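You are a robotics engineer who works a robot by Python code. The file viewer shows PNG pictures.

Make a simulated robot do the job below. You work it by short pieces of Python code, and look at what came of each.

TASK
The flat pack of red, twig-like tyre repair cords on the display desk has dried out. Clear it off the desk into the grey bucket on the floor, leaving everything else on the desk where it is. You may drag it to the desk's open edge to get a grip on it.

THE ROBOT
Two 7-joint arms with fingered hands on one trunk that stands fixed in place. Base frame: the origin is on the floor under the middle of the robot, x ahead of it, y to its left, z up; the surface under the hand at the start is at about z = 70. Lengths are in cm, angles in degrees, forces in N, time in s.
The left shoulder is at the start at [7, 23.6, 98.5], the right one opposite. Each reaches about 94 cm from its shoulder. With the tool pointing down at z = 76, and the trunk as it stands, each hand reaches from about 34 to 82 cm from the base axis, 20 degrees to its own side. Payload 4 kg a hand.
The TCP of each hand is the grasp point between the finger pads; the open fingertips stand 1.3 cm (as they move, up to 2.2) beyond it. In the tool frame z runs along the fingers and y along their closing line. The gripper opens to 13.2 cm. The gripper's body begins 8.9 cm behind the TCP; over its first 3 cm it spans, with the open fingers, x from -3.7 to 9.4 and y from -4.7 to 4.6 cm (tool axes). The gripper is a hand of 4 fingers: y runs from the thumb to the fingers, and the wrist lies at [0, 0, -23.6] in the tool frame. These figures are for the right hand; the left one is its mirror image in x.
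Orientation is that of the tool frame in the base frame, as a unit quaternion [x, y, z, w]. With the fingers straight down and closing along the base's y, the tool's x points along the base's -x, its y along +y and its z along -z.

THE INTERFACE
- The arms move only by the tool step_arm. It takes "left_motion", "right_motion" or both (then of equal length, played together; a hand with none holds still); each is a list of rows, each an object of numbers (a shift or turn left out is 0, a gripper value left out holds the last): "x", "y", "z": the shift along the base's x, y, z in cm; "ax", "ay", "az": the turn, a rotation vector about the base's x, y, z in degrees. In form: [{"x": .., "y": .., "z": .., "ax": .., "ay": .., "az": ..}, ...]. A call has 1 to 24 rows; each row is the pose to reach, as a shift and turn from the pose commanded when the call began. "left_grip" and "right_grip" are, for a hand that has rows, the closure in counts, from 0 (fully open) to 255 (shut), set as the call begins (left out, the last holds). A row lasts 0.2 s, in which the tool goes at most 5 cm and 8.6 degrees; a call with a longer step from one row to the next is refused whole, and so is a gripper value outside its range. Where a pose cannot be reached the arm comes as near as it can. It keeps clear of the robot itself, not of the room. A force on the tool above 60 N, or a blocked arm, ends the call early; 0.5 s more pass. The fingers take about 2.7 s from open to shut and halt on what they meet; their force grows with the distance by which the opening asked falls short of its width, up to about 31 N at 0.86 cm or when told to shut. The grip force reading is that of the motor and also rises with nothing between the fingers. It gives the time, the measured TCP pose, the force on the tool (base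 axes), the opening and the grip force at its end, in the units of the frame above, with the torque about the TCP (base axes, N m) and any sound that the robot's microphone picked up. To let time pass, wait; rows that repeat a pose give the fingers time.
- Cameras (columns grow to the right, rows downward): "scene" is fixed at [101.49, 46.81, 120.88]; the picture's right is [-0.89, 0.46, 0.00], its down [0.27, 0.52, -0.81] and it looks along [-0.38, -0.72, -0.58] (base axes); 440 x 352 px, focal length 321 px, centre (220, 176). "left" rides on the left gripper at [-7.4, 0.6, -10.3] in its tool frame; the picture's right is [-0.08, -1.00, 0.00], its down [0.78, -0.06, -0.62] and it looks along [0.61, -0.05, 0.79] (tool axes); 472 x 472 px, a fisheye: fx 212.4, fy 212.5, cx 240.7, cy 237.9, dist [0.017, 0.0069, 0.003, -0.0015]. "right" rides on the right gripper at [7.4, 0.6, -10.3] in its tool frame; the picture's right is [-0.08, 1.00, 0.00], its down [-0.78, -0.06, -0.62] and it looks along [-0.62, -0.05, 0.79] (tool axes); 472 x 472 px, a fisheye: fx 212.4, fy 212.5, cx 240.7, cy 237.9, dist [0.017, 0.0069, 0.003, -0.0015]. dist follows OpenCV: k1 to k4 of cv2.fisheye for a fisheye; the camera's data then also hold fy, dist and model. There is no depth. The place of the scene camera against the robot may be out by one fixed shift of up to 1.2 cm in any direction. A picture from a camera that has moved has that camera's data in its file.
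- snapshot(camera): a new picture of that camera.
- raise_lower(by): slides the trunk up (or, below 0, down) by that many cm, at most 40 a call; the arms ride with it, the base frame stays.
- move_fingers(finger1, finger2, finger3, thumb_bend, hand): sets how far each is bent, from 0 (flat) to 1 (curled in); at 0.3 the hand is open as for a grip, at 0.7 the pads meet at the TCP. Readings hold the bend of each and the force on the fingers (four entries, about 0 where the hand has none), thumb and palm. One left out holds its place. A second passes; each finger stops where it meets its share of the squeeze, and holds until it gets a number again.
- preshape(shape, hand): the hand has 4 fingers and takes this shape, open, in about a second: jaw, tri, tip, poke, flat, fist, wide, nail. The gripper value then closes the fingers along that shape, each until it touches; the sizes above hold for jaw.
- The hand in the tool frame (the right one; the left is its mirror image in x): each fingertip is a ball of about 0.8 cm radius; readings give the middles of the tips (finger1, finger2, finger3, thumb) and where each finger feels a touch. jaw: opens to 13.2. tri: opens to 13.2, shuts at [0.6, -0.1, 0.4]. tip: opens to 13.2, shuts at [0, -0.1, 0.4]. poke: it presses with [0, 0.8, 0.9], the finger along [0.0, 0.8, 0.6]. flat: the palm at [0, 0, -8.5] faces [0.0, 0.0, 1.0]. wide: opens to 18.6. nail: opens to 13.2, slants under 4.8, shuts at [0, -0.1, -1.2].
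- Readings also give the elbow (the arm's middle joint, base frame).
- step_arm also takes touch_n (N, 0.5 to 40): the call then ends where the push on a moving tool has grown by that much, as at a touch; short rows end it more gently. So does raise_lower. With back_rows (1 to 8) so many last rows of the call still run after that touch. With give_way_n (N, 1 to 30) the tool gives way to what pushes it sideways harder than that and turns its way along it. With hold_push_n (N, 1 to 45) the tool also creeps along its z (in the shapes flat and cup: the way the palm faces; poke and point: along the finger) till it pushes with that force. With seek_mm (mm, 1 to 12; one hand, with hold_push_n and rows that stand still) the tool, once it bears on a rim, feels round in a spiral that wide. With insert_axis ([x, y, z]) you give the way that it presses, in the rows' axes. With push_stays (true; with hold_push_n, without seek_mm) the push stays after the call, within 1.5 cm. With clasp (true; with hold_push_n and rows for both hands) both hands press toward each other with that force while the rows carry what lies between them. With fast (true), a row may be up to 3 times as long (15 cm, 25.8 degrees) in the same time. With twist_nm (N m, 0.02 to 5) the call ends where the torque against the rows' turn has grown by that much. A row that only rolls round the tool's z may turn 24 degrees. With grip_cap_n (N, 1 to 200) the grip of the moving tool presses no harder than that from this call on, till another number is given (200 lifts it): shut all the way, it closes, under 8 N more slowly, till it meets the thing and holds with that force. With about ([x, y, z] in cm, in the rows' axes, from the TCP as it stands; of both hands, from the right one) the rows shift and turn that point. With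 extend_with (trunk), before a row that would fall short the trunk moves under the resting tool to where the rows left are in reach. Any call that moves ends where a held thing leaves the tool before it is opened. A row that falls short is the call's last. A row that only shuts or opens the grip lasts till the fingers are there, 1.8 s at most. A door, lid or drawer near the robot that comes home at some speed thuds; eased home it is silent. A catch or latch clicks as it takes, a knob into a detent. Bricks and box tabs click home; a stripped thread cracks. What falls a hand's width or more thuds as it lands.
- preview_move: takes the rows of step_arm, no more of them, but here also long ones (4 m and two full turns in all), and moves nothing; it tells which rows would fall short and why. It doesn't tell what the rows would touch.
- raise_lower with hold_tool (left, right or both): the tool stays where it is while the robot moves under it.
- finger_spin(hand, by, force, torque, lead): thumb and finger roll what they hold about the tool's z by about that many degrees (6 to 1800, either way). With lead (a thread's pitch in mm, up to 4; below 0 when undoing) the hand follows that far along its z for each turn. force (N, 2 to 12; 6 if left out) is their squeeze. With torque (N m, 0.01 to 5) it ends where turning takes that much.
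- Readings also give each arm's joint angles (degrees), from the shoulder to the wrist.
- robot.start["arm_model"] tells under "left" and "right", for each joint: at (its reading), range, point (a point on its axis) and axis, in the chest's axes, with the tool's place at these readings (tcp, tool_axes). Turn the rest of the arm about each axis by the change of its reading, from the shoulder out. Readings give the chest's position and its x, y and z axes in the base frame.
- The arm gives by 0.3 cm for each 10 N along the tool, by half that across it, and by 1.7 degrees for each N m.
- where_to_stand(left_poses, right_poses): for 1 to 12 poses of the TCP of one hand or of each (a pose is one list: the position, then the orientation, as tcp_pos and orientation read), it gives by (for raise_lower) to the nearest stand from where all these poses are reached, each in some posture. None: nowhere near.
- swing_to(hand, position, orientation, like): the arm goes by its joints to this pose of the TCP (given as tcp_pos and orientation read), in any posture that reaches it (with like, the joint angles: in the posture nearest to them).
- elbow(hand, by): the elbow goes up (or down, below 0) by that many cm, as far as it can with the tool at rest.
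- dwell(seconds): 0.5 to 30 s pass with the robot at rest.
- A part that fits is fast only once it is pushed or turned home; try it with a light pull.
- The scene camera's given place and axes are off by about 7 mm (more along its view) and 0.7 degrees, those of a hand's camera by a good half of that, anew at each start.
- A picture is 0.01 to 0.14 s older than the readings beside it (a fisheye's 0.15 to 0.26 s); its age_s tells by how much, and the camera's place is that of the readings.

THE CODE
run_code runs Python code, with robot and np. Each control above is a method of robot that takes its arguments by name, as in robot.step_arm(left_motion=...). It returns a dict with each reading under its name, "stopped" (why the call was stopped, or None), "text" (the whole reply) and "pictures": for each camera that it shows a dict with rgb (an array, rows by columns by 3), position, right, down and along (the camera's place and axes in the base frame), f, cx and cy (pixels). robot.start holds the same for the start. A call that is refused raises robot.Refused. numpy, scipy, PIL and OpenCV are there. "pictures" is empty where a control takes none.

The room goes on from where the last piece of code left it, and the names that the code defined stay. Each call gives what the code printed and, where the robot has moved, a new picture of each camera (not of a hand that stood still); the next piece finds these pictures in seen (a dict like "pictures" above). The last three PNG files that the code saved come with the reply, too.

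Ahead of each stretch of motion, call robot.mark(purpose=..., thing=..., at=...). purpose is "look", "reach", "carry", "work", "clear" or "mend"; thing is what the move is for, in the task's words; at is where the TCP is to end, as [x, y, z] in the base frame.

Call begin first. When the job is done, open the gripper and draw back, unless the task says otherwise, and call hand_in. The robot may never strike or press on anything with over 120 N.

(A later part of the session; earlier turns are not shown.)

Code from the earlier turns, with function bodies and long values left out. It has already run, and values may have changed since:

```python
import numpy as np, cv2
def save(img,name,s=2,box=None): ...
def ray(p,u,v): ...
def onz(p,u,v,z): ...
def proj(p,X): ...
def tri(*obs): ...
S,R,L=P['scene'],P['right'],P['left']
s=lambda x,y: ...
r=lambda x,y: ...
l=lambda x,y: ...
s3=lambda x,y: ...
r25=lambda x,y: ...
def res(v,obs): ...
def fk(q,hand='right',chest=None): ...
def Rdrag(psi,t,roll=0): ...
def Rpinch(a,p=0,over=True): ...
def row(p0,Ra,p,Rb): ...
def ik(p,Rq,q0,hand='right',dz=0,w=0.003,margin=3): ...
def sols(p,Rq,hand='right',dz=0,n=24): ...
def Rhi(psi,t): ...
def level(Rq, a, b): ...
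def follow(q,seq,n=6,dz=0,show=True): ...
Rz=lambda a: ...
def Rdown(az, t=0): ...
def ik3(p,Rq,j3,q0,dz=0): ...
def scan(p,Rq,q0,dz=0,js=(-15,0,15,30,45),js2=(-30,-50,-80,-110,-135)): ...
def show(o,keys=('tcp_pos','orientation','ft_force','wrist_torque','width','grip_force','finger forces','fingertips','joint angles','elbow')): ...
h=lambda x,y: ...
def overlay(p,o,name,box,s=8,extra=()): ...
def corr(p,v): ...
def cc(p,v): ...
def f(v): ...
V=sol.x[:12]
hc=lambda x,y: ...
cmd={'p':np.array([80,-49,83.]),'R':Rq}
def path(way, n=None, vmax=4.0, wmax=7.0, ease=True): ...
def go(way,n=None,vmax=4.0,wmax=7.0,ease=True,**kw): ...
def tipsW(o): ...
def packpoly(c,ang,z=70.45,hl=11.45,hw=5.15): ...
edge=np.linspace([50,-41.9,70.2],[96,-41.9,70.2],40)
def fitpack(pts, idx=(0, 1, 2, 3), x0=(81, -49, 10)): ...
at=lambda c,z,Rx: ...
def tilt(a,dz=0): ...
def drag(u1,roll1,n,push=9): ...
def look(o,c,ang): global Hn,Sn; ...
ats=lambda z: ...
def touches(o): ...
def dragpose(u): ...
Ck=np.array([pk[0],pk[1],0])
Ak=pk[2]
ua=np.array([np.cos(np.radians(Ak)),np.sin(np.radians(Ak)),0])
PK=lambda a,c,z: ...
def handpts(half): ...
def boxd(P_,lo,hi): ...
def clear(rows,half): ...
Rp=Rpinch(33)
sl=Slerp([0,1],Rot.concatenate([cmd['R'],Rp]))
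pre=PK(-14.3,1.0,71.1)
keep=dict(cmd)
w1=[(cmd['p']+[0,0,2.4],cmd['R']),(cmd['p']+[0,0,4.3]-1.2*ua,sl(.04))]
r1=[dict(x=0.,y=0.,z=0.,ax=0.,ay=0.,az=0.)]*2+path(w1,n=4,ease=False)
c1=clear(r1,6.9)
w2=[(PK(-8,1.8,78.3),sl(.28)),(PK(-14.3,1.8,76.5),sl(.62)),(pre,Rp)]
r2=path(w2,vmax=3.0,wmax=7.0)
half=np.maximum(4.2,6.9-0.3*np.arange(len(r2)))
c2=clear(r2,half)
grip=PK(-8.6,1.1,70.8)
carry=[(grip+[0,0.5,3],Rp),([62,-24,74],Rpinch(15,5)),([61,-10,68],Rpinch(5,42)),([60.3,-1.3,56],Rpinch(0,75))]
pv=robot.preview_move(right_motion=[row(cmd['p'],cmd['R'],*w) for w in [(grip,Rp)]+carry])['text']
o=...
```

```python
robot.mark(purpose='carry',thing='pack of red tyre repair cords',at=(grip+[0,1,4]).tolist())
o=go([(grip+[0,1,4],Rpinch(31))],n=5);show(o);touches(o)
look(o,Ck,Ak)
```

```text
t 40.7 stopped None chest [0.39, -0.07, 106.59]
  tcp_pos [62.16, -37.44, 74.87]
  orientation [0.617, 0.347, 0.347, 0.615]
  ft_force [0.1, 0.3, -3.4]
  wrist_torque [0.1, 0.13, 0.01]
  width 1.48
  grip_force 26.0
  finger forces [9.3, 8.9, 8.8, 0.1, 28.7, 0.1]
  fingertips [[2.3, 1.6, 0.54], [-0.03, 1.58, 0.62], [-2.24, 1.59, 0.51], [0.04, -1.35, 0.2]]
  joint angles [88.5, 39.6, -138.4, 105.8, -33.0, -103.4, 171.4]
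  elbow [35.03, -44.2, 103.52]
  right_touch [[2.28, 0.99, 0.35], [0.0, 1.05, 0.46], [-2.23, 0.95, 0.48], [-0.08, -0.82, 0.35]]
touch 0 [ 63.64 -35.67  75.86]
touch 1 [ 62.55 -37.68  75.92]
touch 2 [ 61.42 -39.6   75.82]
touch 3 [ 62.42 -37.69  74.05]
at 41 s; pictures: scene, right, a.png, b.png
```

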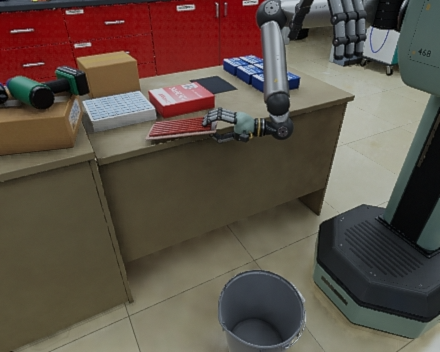

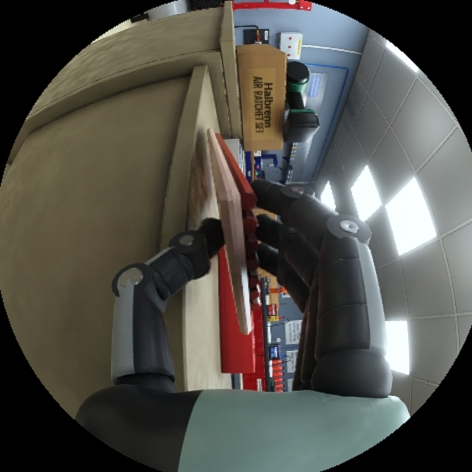

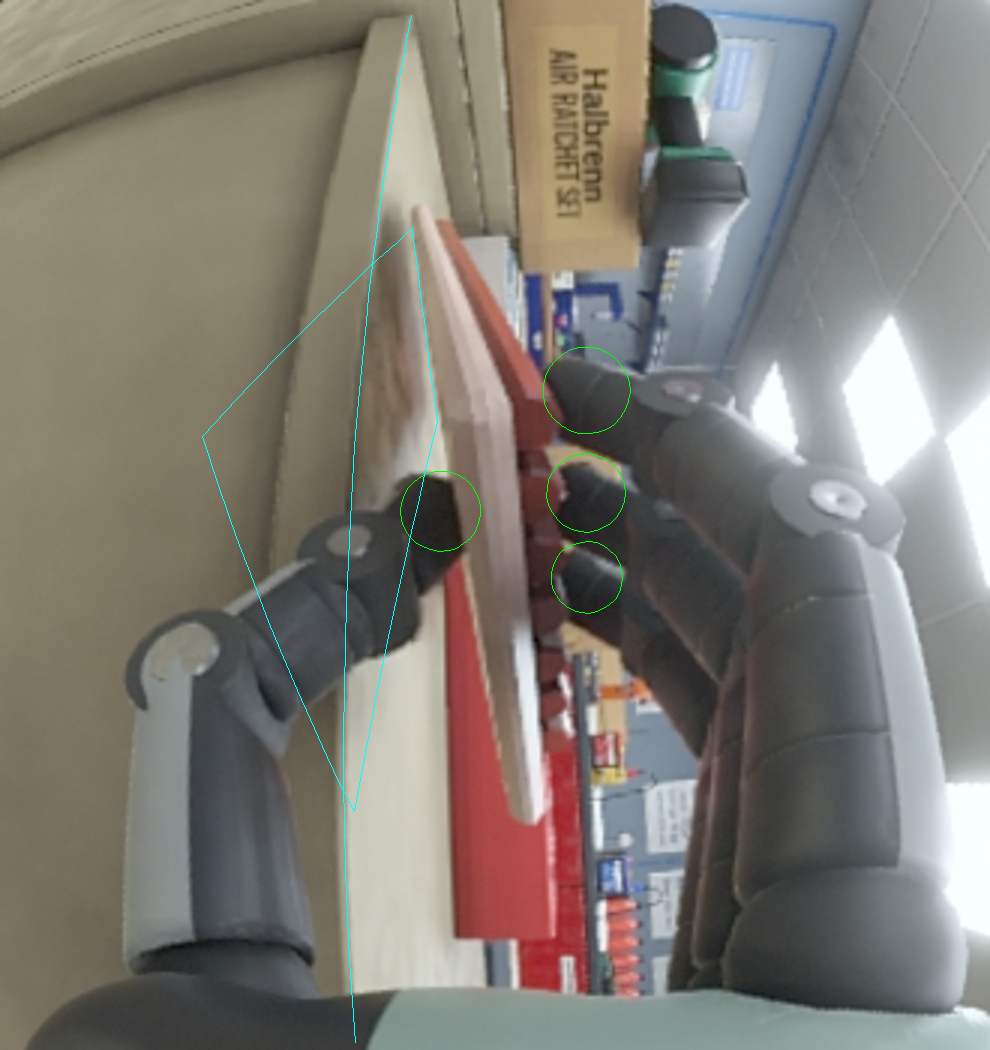

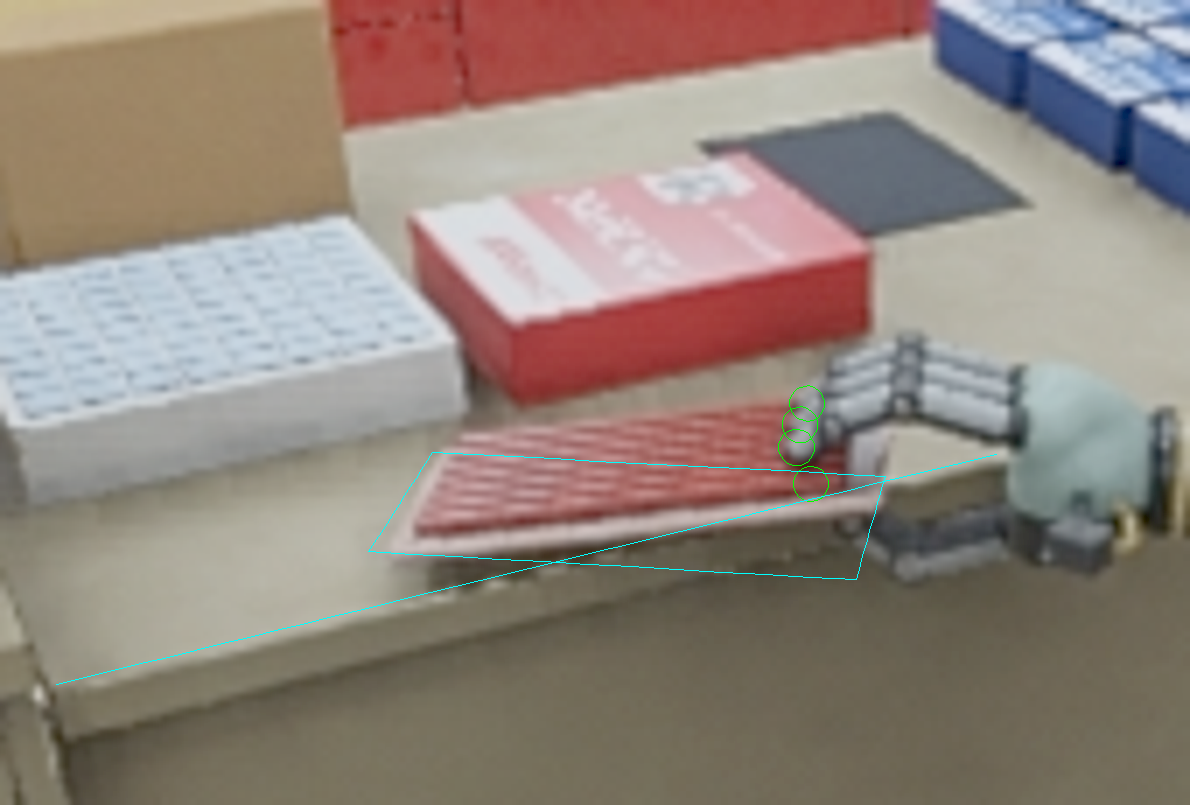

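```python
FO,e=tri((Hn,70+417/3,60+207/3),(Sn,90+388/7,60+550/7));print(FO,e)
NO,e=tri((Hn,70+470/3,60+420/3),(Sn,90+872/7,60+505/7));print(NO,e)
print('droop',np.degrees(np.arctan2(NO[2]-FO[2],np.linalg.norm((FO-NO)[:2]))))
print(o['text'])
save(Sn['rgb'],'c.png',14,(130,105,220,155))
```

```text
[ 80.44 -44.81  71.1 ] [0.12, 0.12]
[ 61.58 -32.77  74.56] [0.11, 0.11]
droop 8.809892256137069
time: 40.7
left_tcp_pos: [56.05, -1.1, 107.23]
left_orientation: [0.0, 1.0, 0.002, -0.001]
left_ft_force: [-0.1, -0.4, -0.7]
left_wrist_torque: [0.0, -0.02, -0.02]
left_width: 13.17
left_grip_force: 0.0
left_shape: jaw
left_bend: [0.3, 0.3, 0.3, 0.3]
left_finger forces: [0.1, 0.1, 0.0, 0.1, 0.1, 0.0]
left_fingertips: [[-2.27, 7.39, 0.48], [0.02, 7.34, 0.55], [2.37, 7.42, 0.51], [0.06, -7.52, 0.37]]
left_joint angles: [142.5, -12.6, -134.3, 57.6, -81.6, 71.4, -127.1]
left_elbow: [28.94, 13.8, 132.09]
right_tcp_pos: [62.16, -37.44, 74.87]
right_orientation: [0.617, 0.347, 0.347, 0.615]
right_ft_force: [0.1, 0.3, -3.4]
right_wrist_torque: [0.1, 0.13, 0.01]
right_width: 1.48
right_grip_force: 26.0
right_shape: jaw
right_bend: [0.65, 0.65, 0.65, 0.66]
right_finger forces: [9.3, 8.9, 8.8, 0.1, 28.7, 0.1]
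right_fingertips: [[2.3, 1.6, 0.54], [-0.03, 1.58, 0.62], [-2.24, 1.59, 0.51], [0.04, -1.35, 0.2]]
right_touch: [[2.28, 0.99, 0.35], [0.0, 1.05, 0.46], [-2.23, 0.95, 0.48], [-0.08, -0.82, 0.35]]
right_joint angles: [88.5, 39.6, -138.4, 105.8, -33.0, -103.4, 171.4]
right_elbow: [35.03, -44.2, 103.52]
right joints allow a turn about the tool's z of: [10.0, -360.0]
trunk travel left (down, up): [-54.5, 39.5]
chest position: [0.39, -0.07, 106.59]
chest axes: [[1.0, 0.0, -0.0038], [0.0, 1.0, 0.0016], [0.0038, -0.0016, 1.0]]
at 41 s; pictures: c.png
```

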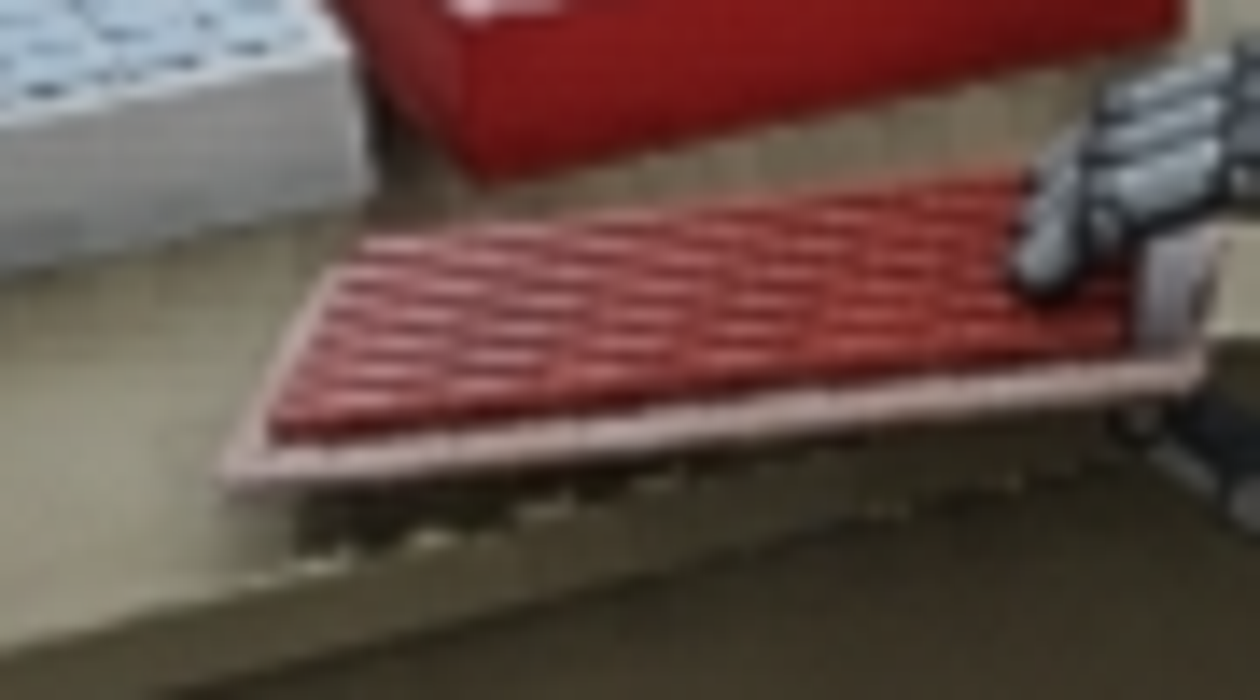

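```python
carry=[([62,-33,79.3],Rpinch(27,6)),([61.5,-22,79],Rpinch(13,22)),([61,-10,70],Rpinch(5,52)),([60.5,0,55],Rpinch(0,78))]
rows=path(carry,vmax=3.6,wmax=6.2);print(len(rows))
pv=robot.preview_move(right_motion=rows)['text'];print(pv)
assert pv.startswith('every') and len(rows)<=24
robot.mark(purpose='carry',thing='pack of red tyre repair cords',at=[60.5,0,55])
o=go(carry,vmax=3.6,wmax=6.2,grip_cap_n=31);show(o);touches(o)
```

```text
19
every row is in reach
right fingertips at the last pose, as now bent (base frame): [[62.2, 2.3, 54.8], [62.2, 0.0, 54.7], [62.2, -2.3, 54.7], [59.2, 0.0, 54.4]]
t 45.8 stopped None chest [0.42, -0.01, 106.6]
  tcp_pos [60.65, 0.06, 54.92]
  orientation [0.704, 0.702, 0.075, 0.078]
  ft_force [0.1, 1.3, -1.3]
  wrist_torque [0.03, 0.03, -0.02]
  width 1.39
  grip_force 30.7
  finger forces [10.1, 10.1, 9.9, 0.0, 30.1, 0.0]
  fingertips [[2.33, 1.47, 0.53], [0.04, 1.47, 0.48], [-2.25, 1.47, 0.49], [0.04, -1.35, 0.2]]
  joint angles [29.0, -5.0, -27.1, 68.9, -34.3, -84.9, 61.6]
  elbow [26.04, -19.31, 77.9]
  right_touch [[2.29, 0.98, 0.52], [0.04, 0.96, 0.47], [-2.23, 1.01, 0.5], [0.08, -0.77, 0.3]]
touch 0 [61.73  2.35 54.61]
touch 1 [61.69  0.1  54.67]
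touch 2 [61.74 -2.17 54.66]
touch 3 [59.96  0.14 54.46]
at 46 s; pictures: scene, right
```

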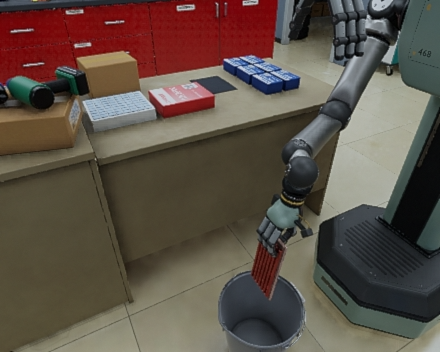

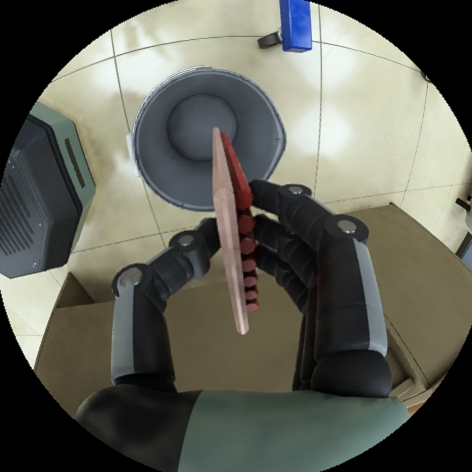

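```python
Hn=cc(seen['right'],V);Sn=cc(seen['scene'],V)
circ=lambda c,r_,z:np.array([[c[0]+r_*np.cos(w),c[1]+r_*np.sin(w),z] for w in np.linspace(0,2*np.pi,60)])
overlay(Hn,o,'a.png',(110,50,310,250),5,[circ((61.5,-1.3),13.3,24),circ((61.5,-1.3),10,0.6)])
overlay(Sn,o,'b.png',(200,200,330,352),7,[circ((61.5,-1.3),13.3,24),circ((61.5,-1.3),10,0.6)])
```

```text
at 46 s; pictures: a.png, b.png
```

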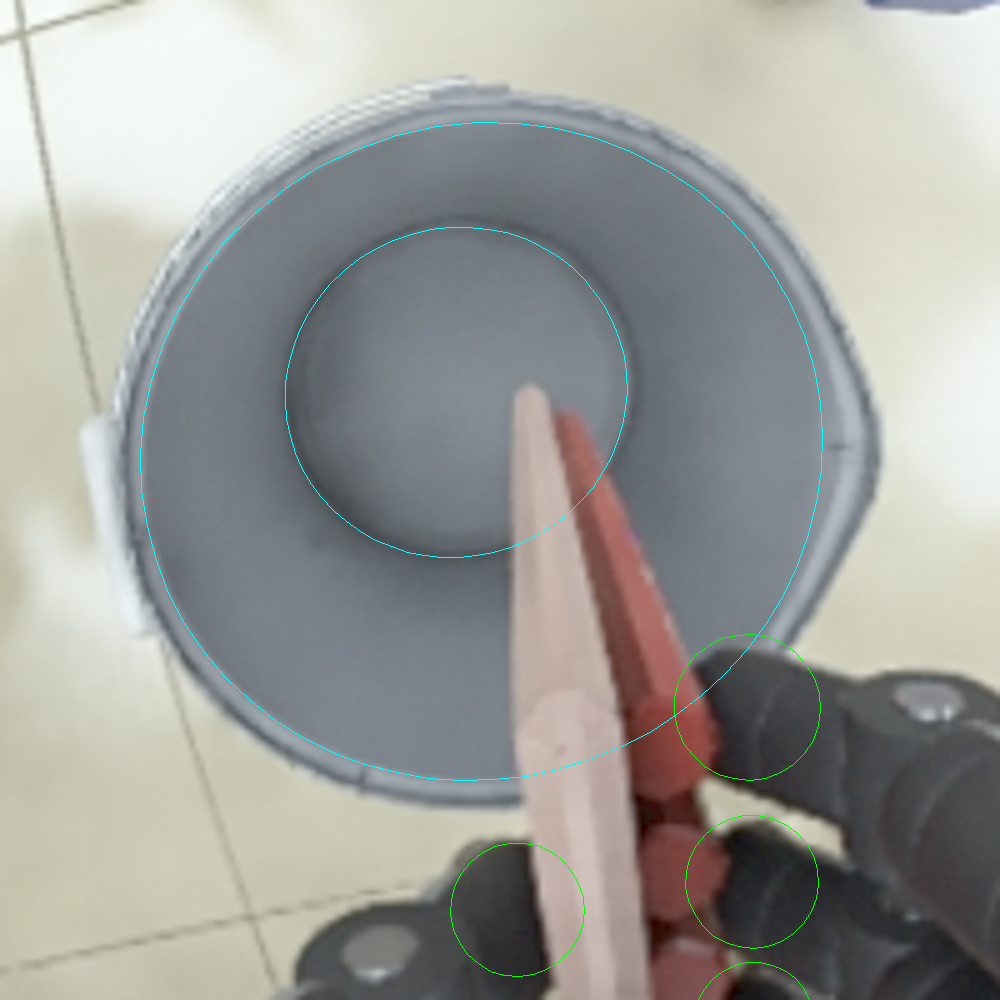

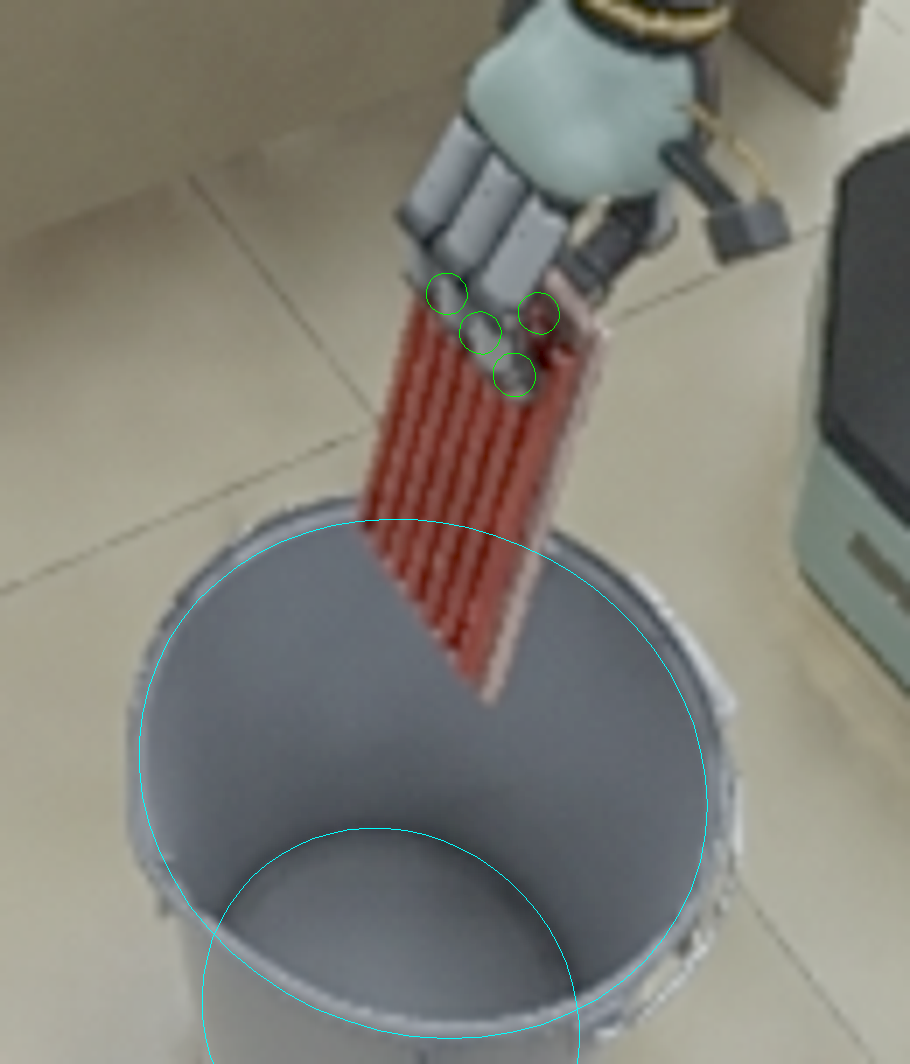

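```python
Lo,e=tri((Hn,110+530/5,50+385/5),(Sn,200+490/7,200+702/7));print(Lo,e)
assert 33<Lo[2]<37 and np.hypot(Lo[0]-61.5,Lo[1]+1.3)<7.5
robot.mark(purpose='carry',thing='pack of red tyre repair cords',at=[60.6,0,21])
o=robot.raise_lower(by=-31);show(o)
if not o['stopped']:
    rows=[dict(z=float(z)) for z in np.arange(-0.5,-5.1,-0.5)]
    o=robot.step_arm(right_motion=rows,touch_n=2.5);show(o)
```

```text
[62.19  3.54 35.16] [0.11, 0.11]
t 50.2 stopped None chest [0.19, -0.0, 75.82]
  tcp_pos [60.71, 0.09, 23.8]
  orientation [0.705, 0.702, 0.075, 0.076]
  ft_force [0.0, -0.4, -1.6]
  wrist_torque [-0.01, 0.02, 0.04]
  width 1.45
  grip_force 31.5
  finger forces [10.2, 11.1, 8.8, 0.0, 30.4, 0.0]
  fingertips [[2.27, 1.25, 0.48], [0.07, 1.34, 0.52], [-2.26, 1.45, 0.48], [0.02, -1.43, 0.28]]
  joint angles [29.2, -5.0, -27.2, 68.2, -33.9, -84.4, 61.4]
  elbow [26.21, -19.16, 47.3]
  right_touch [[2.29, 0.89, 0.36], [0.03, 0.85, 0.37], [-2.25, 0.9, 0.45], [0.04, -0.94, 0.3]]
t 52.5 stopped stopped in row 9 (right hand): the force on the tool changed by as much as was asked; the commanded pose now lies on the row's line, as far along as the tool got chest [0.19, -0.0, 75.81]
  tcp_pos [60.61, 0.02, 20.32]
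  orientation [0.705, 0.702, 0.075, 0.076]
  ft_force [-0.2, 0.5, -0.9]
  wrist_torque [0.01, 0.04, -0.01]
  width 1.46
  grip_force 31.6
  finger forces [10.3, 10.9, 8.8, 0.1, 30.3, 0.0]
  fingertips [[2.33, 1.32, 0.39], [0.07, 1.34, 0.52], [-2.26, 1.45, 0.48], [0.02, -1.43, 0.28]]
  joint angles [30.1, -3.5, -31.5, 62.6, -30.4, -78.0, 61.1]
  elbow [26.79, -19.89, 47.11]
  right_touch [[2.37, 0.82, 0.35], [-0.03, 0.86, 0.38], [-2.34, 0.92, 0.49], [-0.03, -0.9, 0.28]]
at 53 s; pictures: scene, right, left
```

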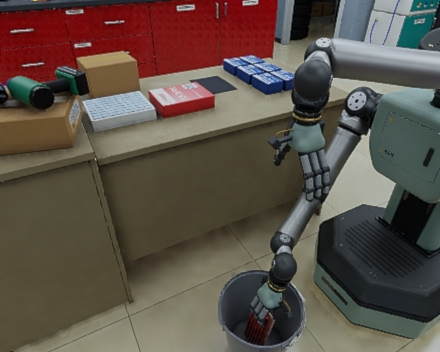

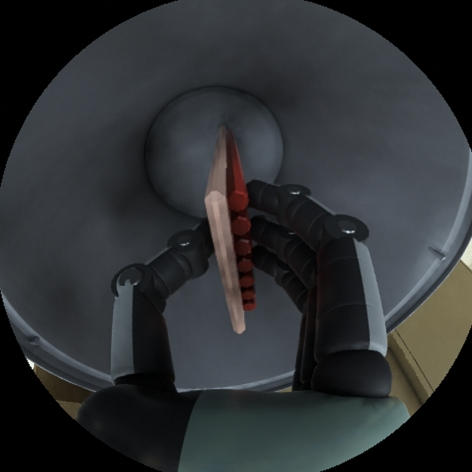

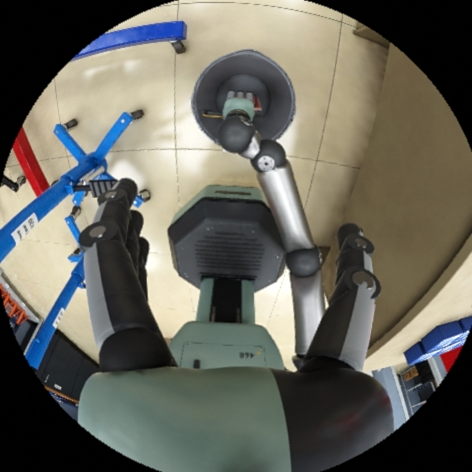

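```python
robot.mark(purpose='clear',thing='pack of red tyre repair cords',at=[60.6,0,46])
o=robot.step_arm(right_motion=[dict(z=0.)],right_grip=60);show(o)
save(o['pictures']['right']['rgb'],'a.png',2) if 'right' in o['pictures'] else None
if not o['stopped'] and o['right_width']>8:
    o=robot.raise_lower(by=26);show(o);print(o['text'][-300:])
```

```text
t 55.1 stopped None chest [0.17, -0.0, 75.82]
  tcp_pos [60.63, 0.04, 20.31]
  orientation [0.704, 0.702, 0.075, 0.078]
  ft_force [0.2, 0.4, 0.7]
  wrist_torque [-0.04, -0.02, 0.0]
  width 9.94
  grip_force 0.1
  finger forces [0.1, 0.0, 0.0, 0.1, 0.3, 0.0]
  fingertips [[2.32, 5.82, 0.49], [0.0, 5.82, 0.49], [-2.31, 5.85, 0.58], [0.07, -6.2, 0.31]]
  joint angles [30.2, -3.5, -31.7, 62.6, -30.3, -77.9, 61.1]
  elbow [26.79, -19.89, 47.11]
t 58.8 stopped None chest [0.34, 0.02, 101.64]
  tcp_pos [60.58, 0.0, 46.2]
  orientation [0.704, 0.702, 0.075, 0.078]
  ft_force [-0.7, 0.6, -0.4]
  wrist_torque [-0.02, -0.01, -0.03]
  width 10.01
  grip_force 0.0
  finger forces [0.0, 0.0, 0.0, 0.1, 0.1, 0.0]
  fingertips [[2.32, 5.82, 0.49], [0.0, 5.82, 0.49], [-2.31, 5.85, 0.58], [-0.07, -6.03, 0.26]]
  joint angles [30.0, -3.5, -31.5, 63.0, -30.3, -78.3, 61.0]
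  elbow [26.68, -19.76, 73.26]
.31, 5.85, 0.58], [-0.07, -6.03, 0.26]]
right_joint angles: [30.0, -3.5, -31.5, 63.0, -30.3, -78.3, 61.0]
right_elbow: [26.68, -19.76, 73.26]
trunk travel left (down, up): [-49.8, 44.2]
chest position: [0.34, 0.02, 101.64]
chest axes: [[1.0, 0.0, -0.0037], [0.0, 1.0, 0.0004], [0.0037, -0.0004, 1.0]]
at 59 s; pictures: scene, right, left
```

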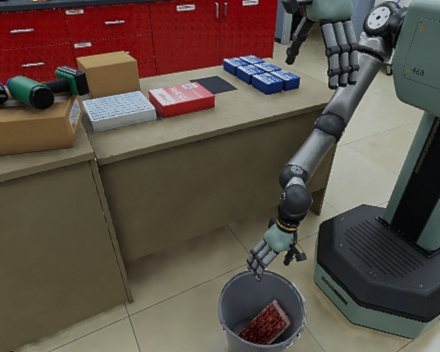

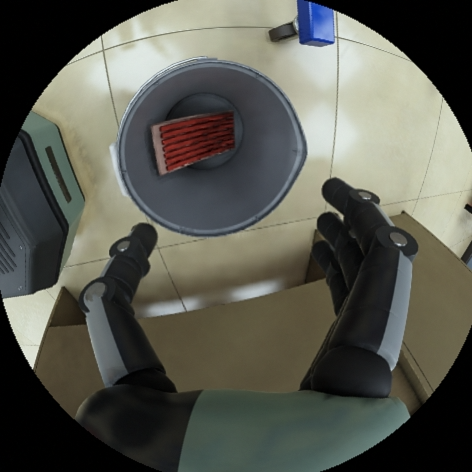

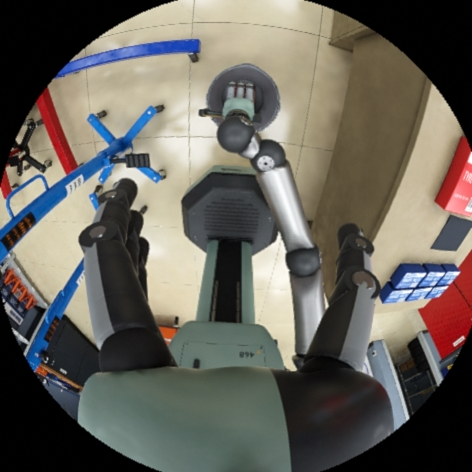

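```python
A=S['rgb'].astype(float);B=seen['scene']['rgb'].astype(float)
D=np.clip(np.abs(A-B).max(2)*3,0,255)
save(np.concatenate([np.concatenate([A,B],1),np.concatenate([np.dstack([D]*3),np.zeros_like(A)],1)],0),'a.png',1.6)
Hn=cc(seen['right'],V)
overlay(Hn,o,'b.png',(100,40,320,250),4,[circ((61.5,-1.3),13.3,24),circ((61.5,-1.3),10,0.6)])
Sn=cc(seen['scene'],V);print(tri((Hn,151,126),(Sn,290,322)),tri((Hn,160,175),(Sn,275,300)))
```

```text
(array([51.69,  4.06, 15.42]), [0.2, 0.2]) (array([50.91, -5.98, 14.35]), [0.02, 0.02])
at 59 s; pictures: a.png, b.png
```

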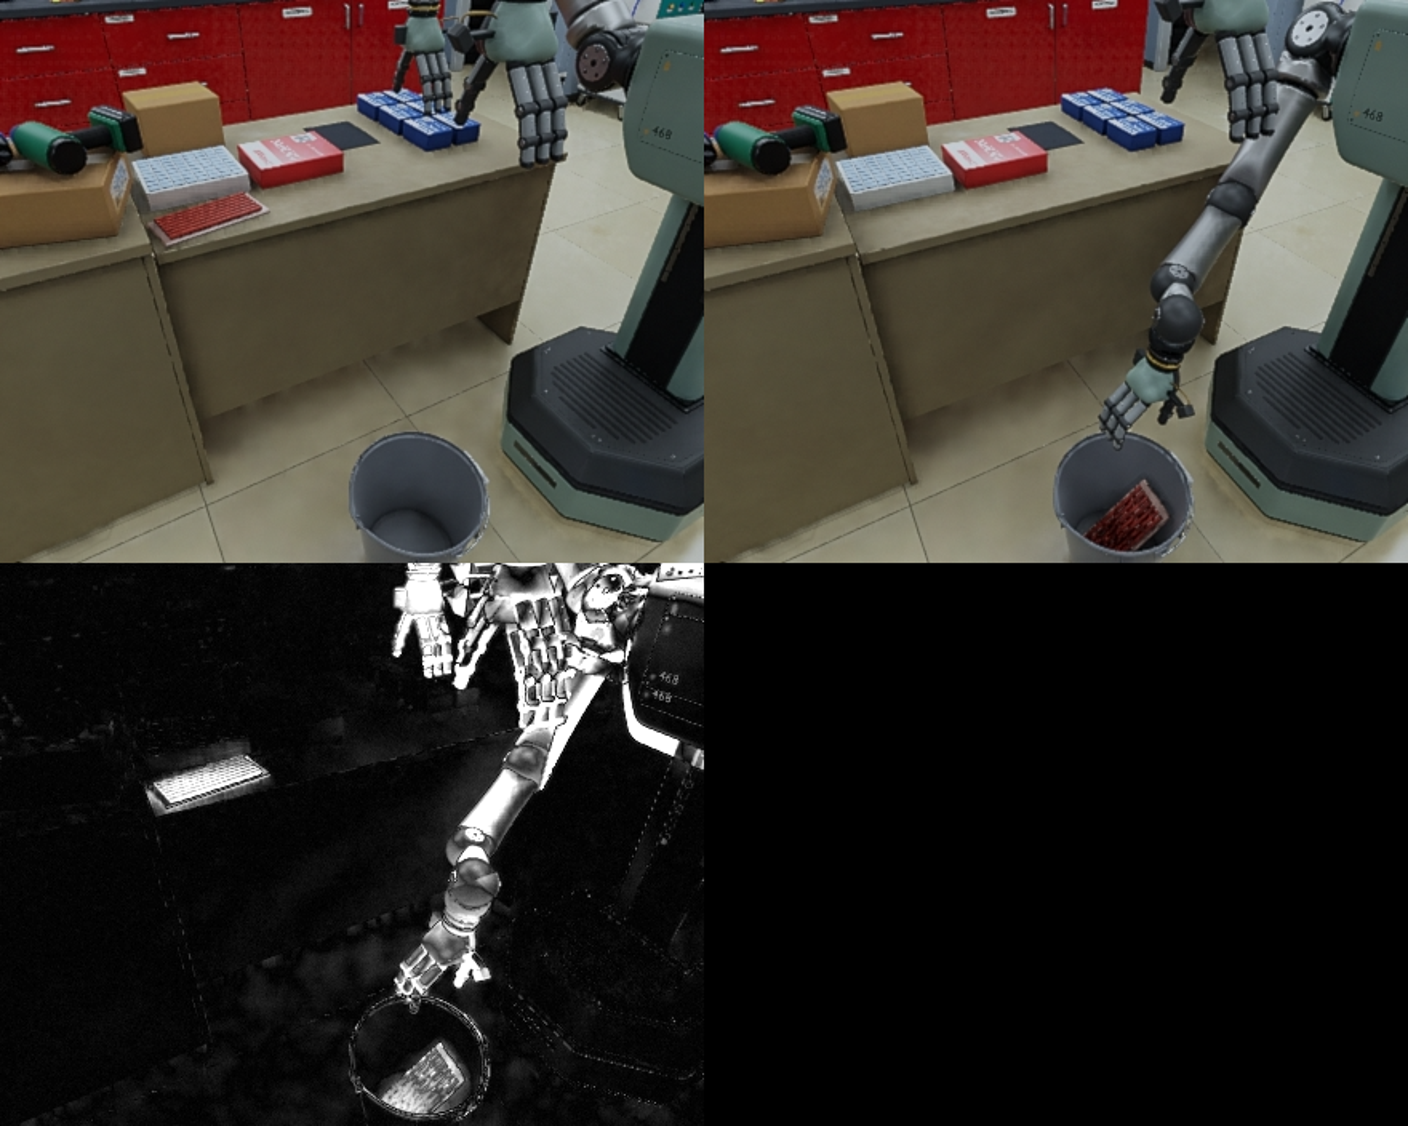

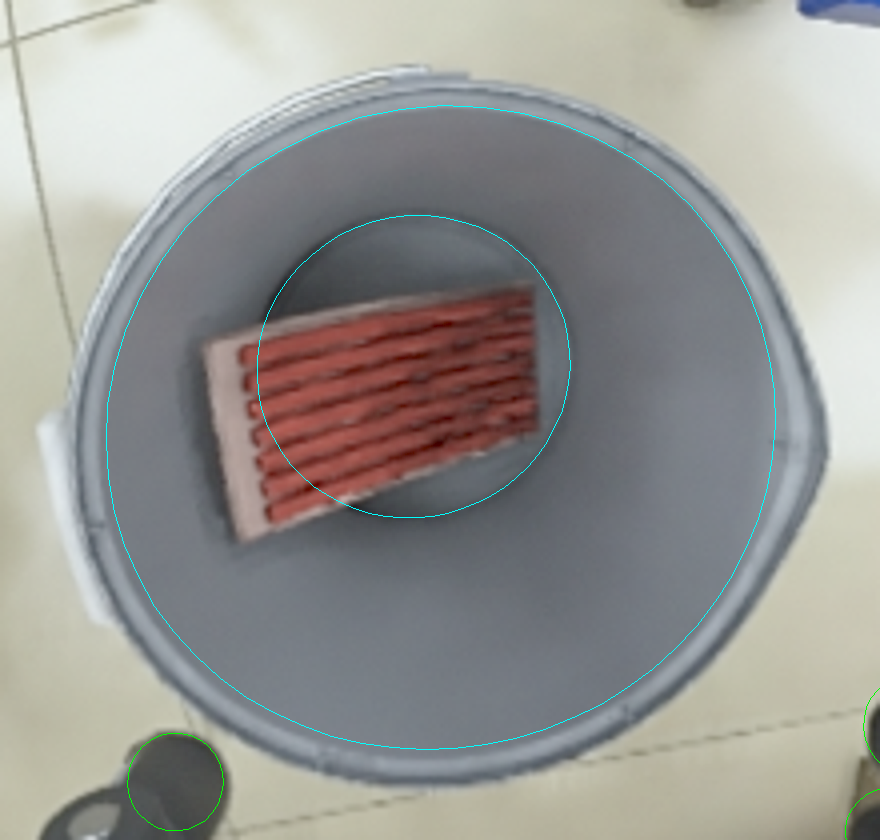

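Request:
hand_in()

```text
Handed in.
```

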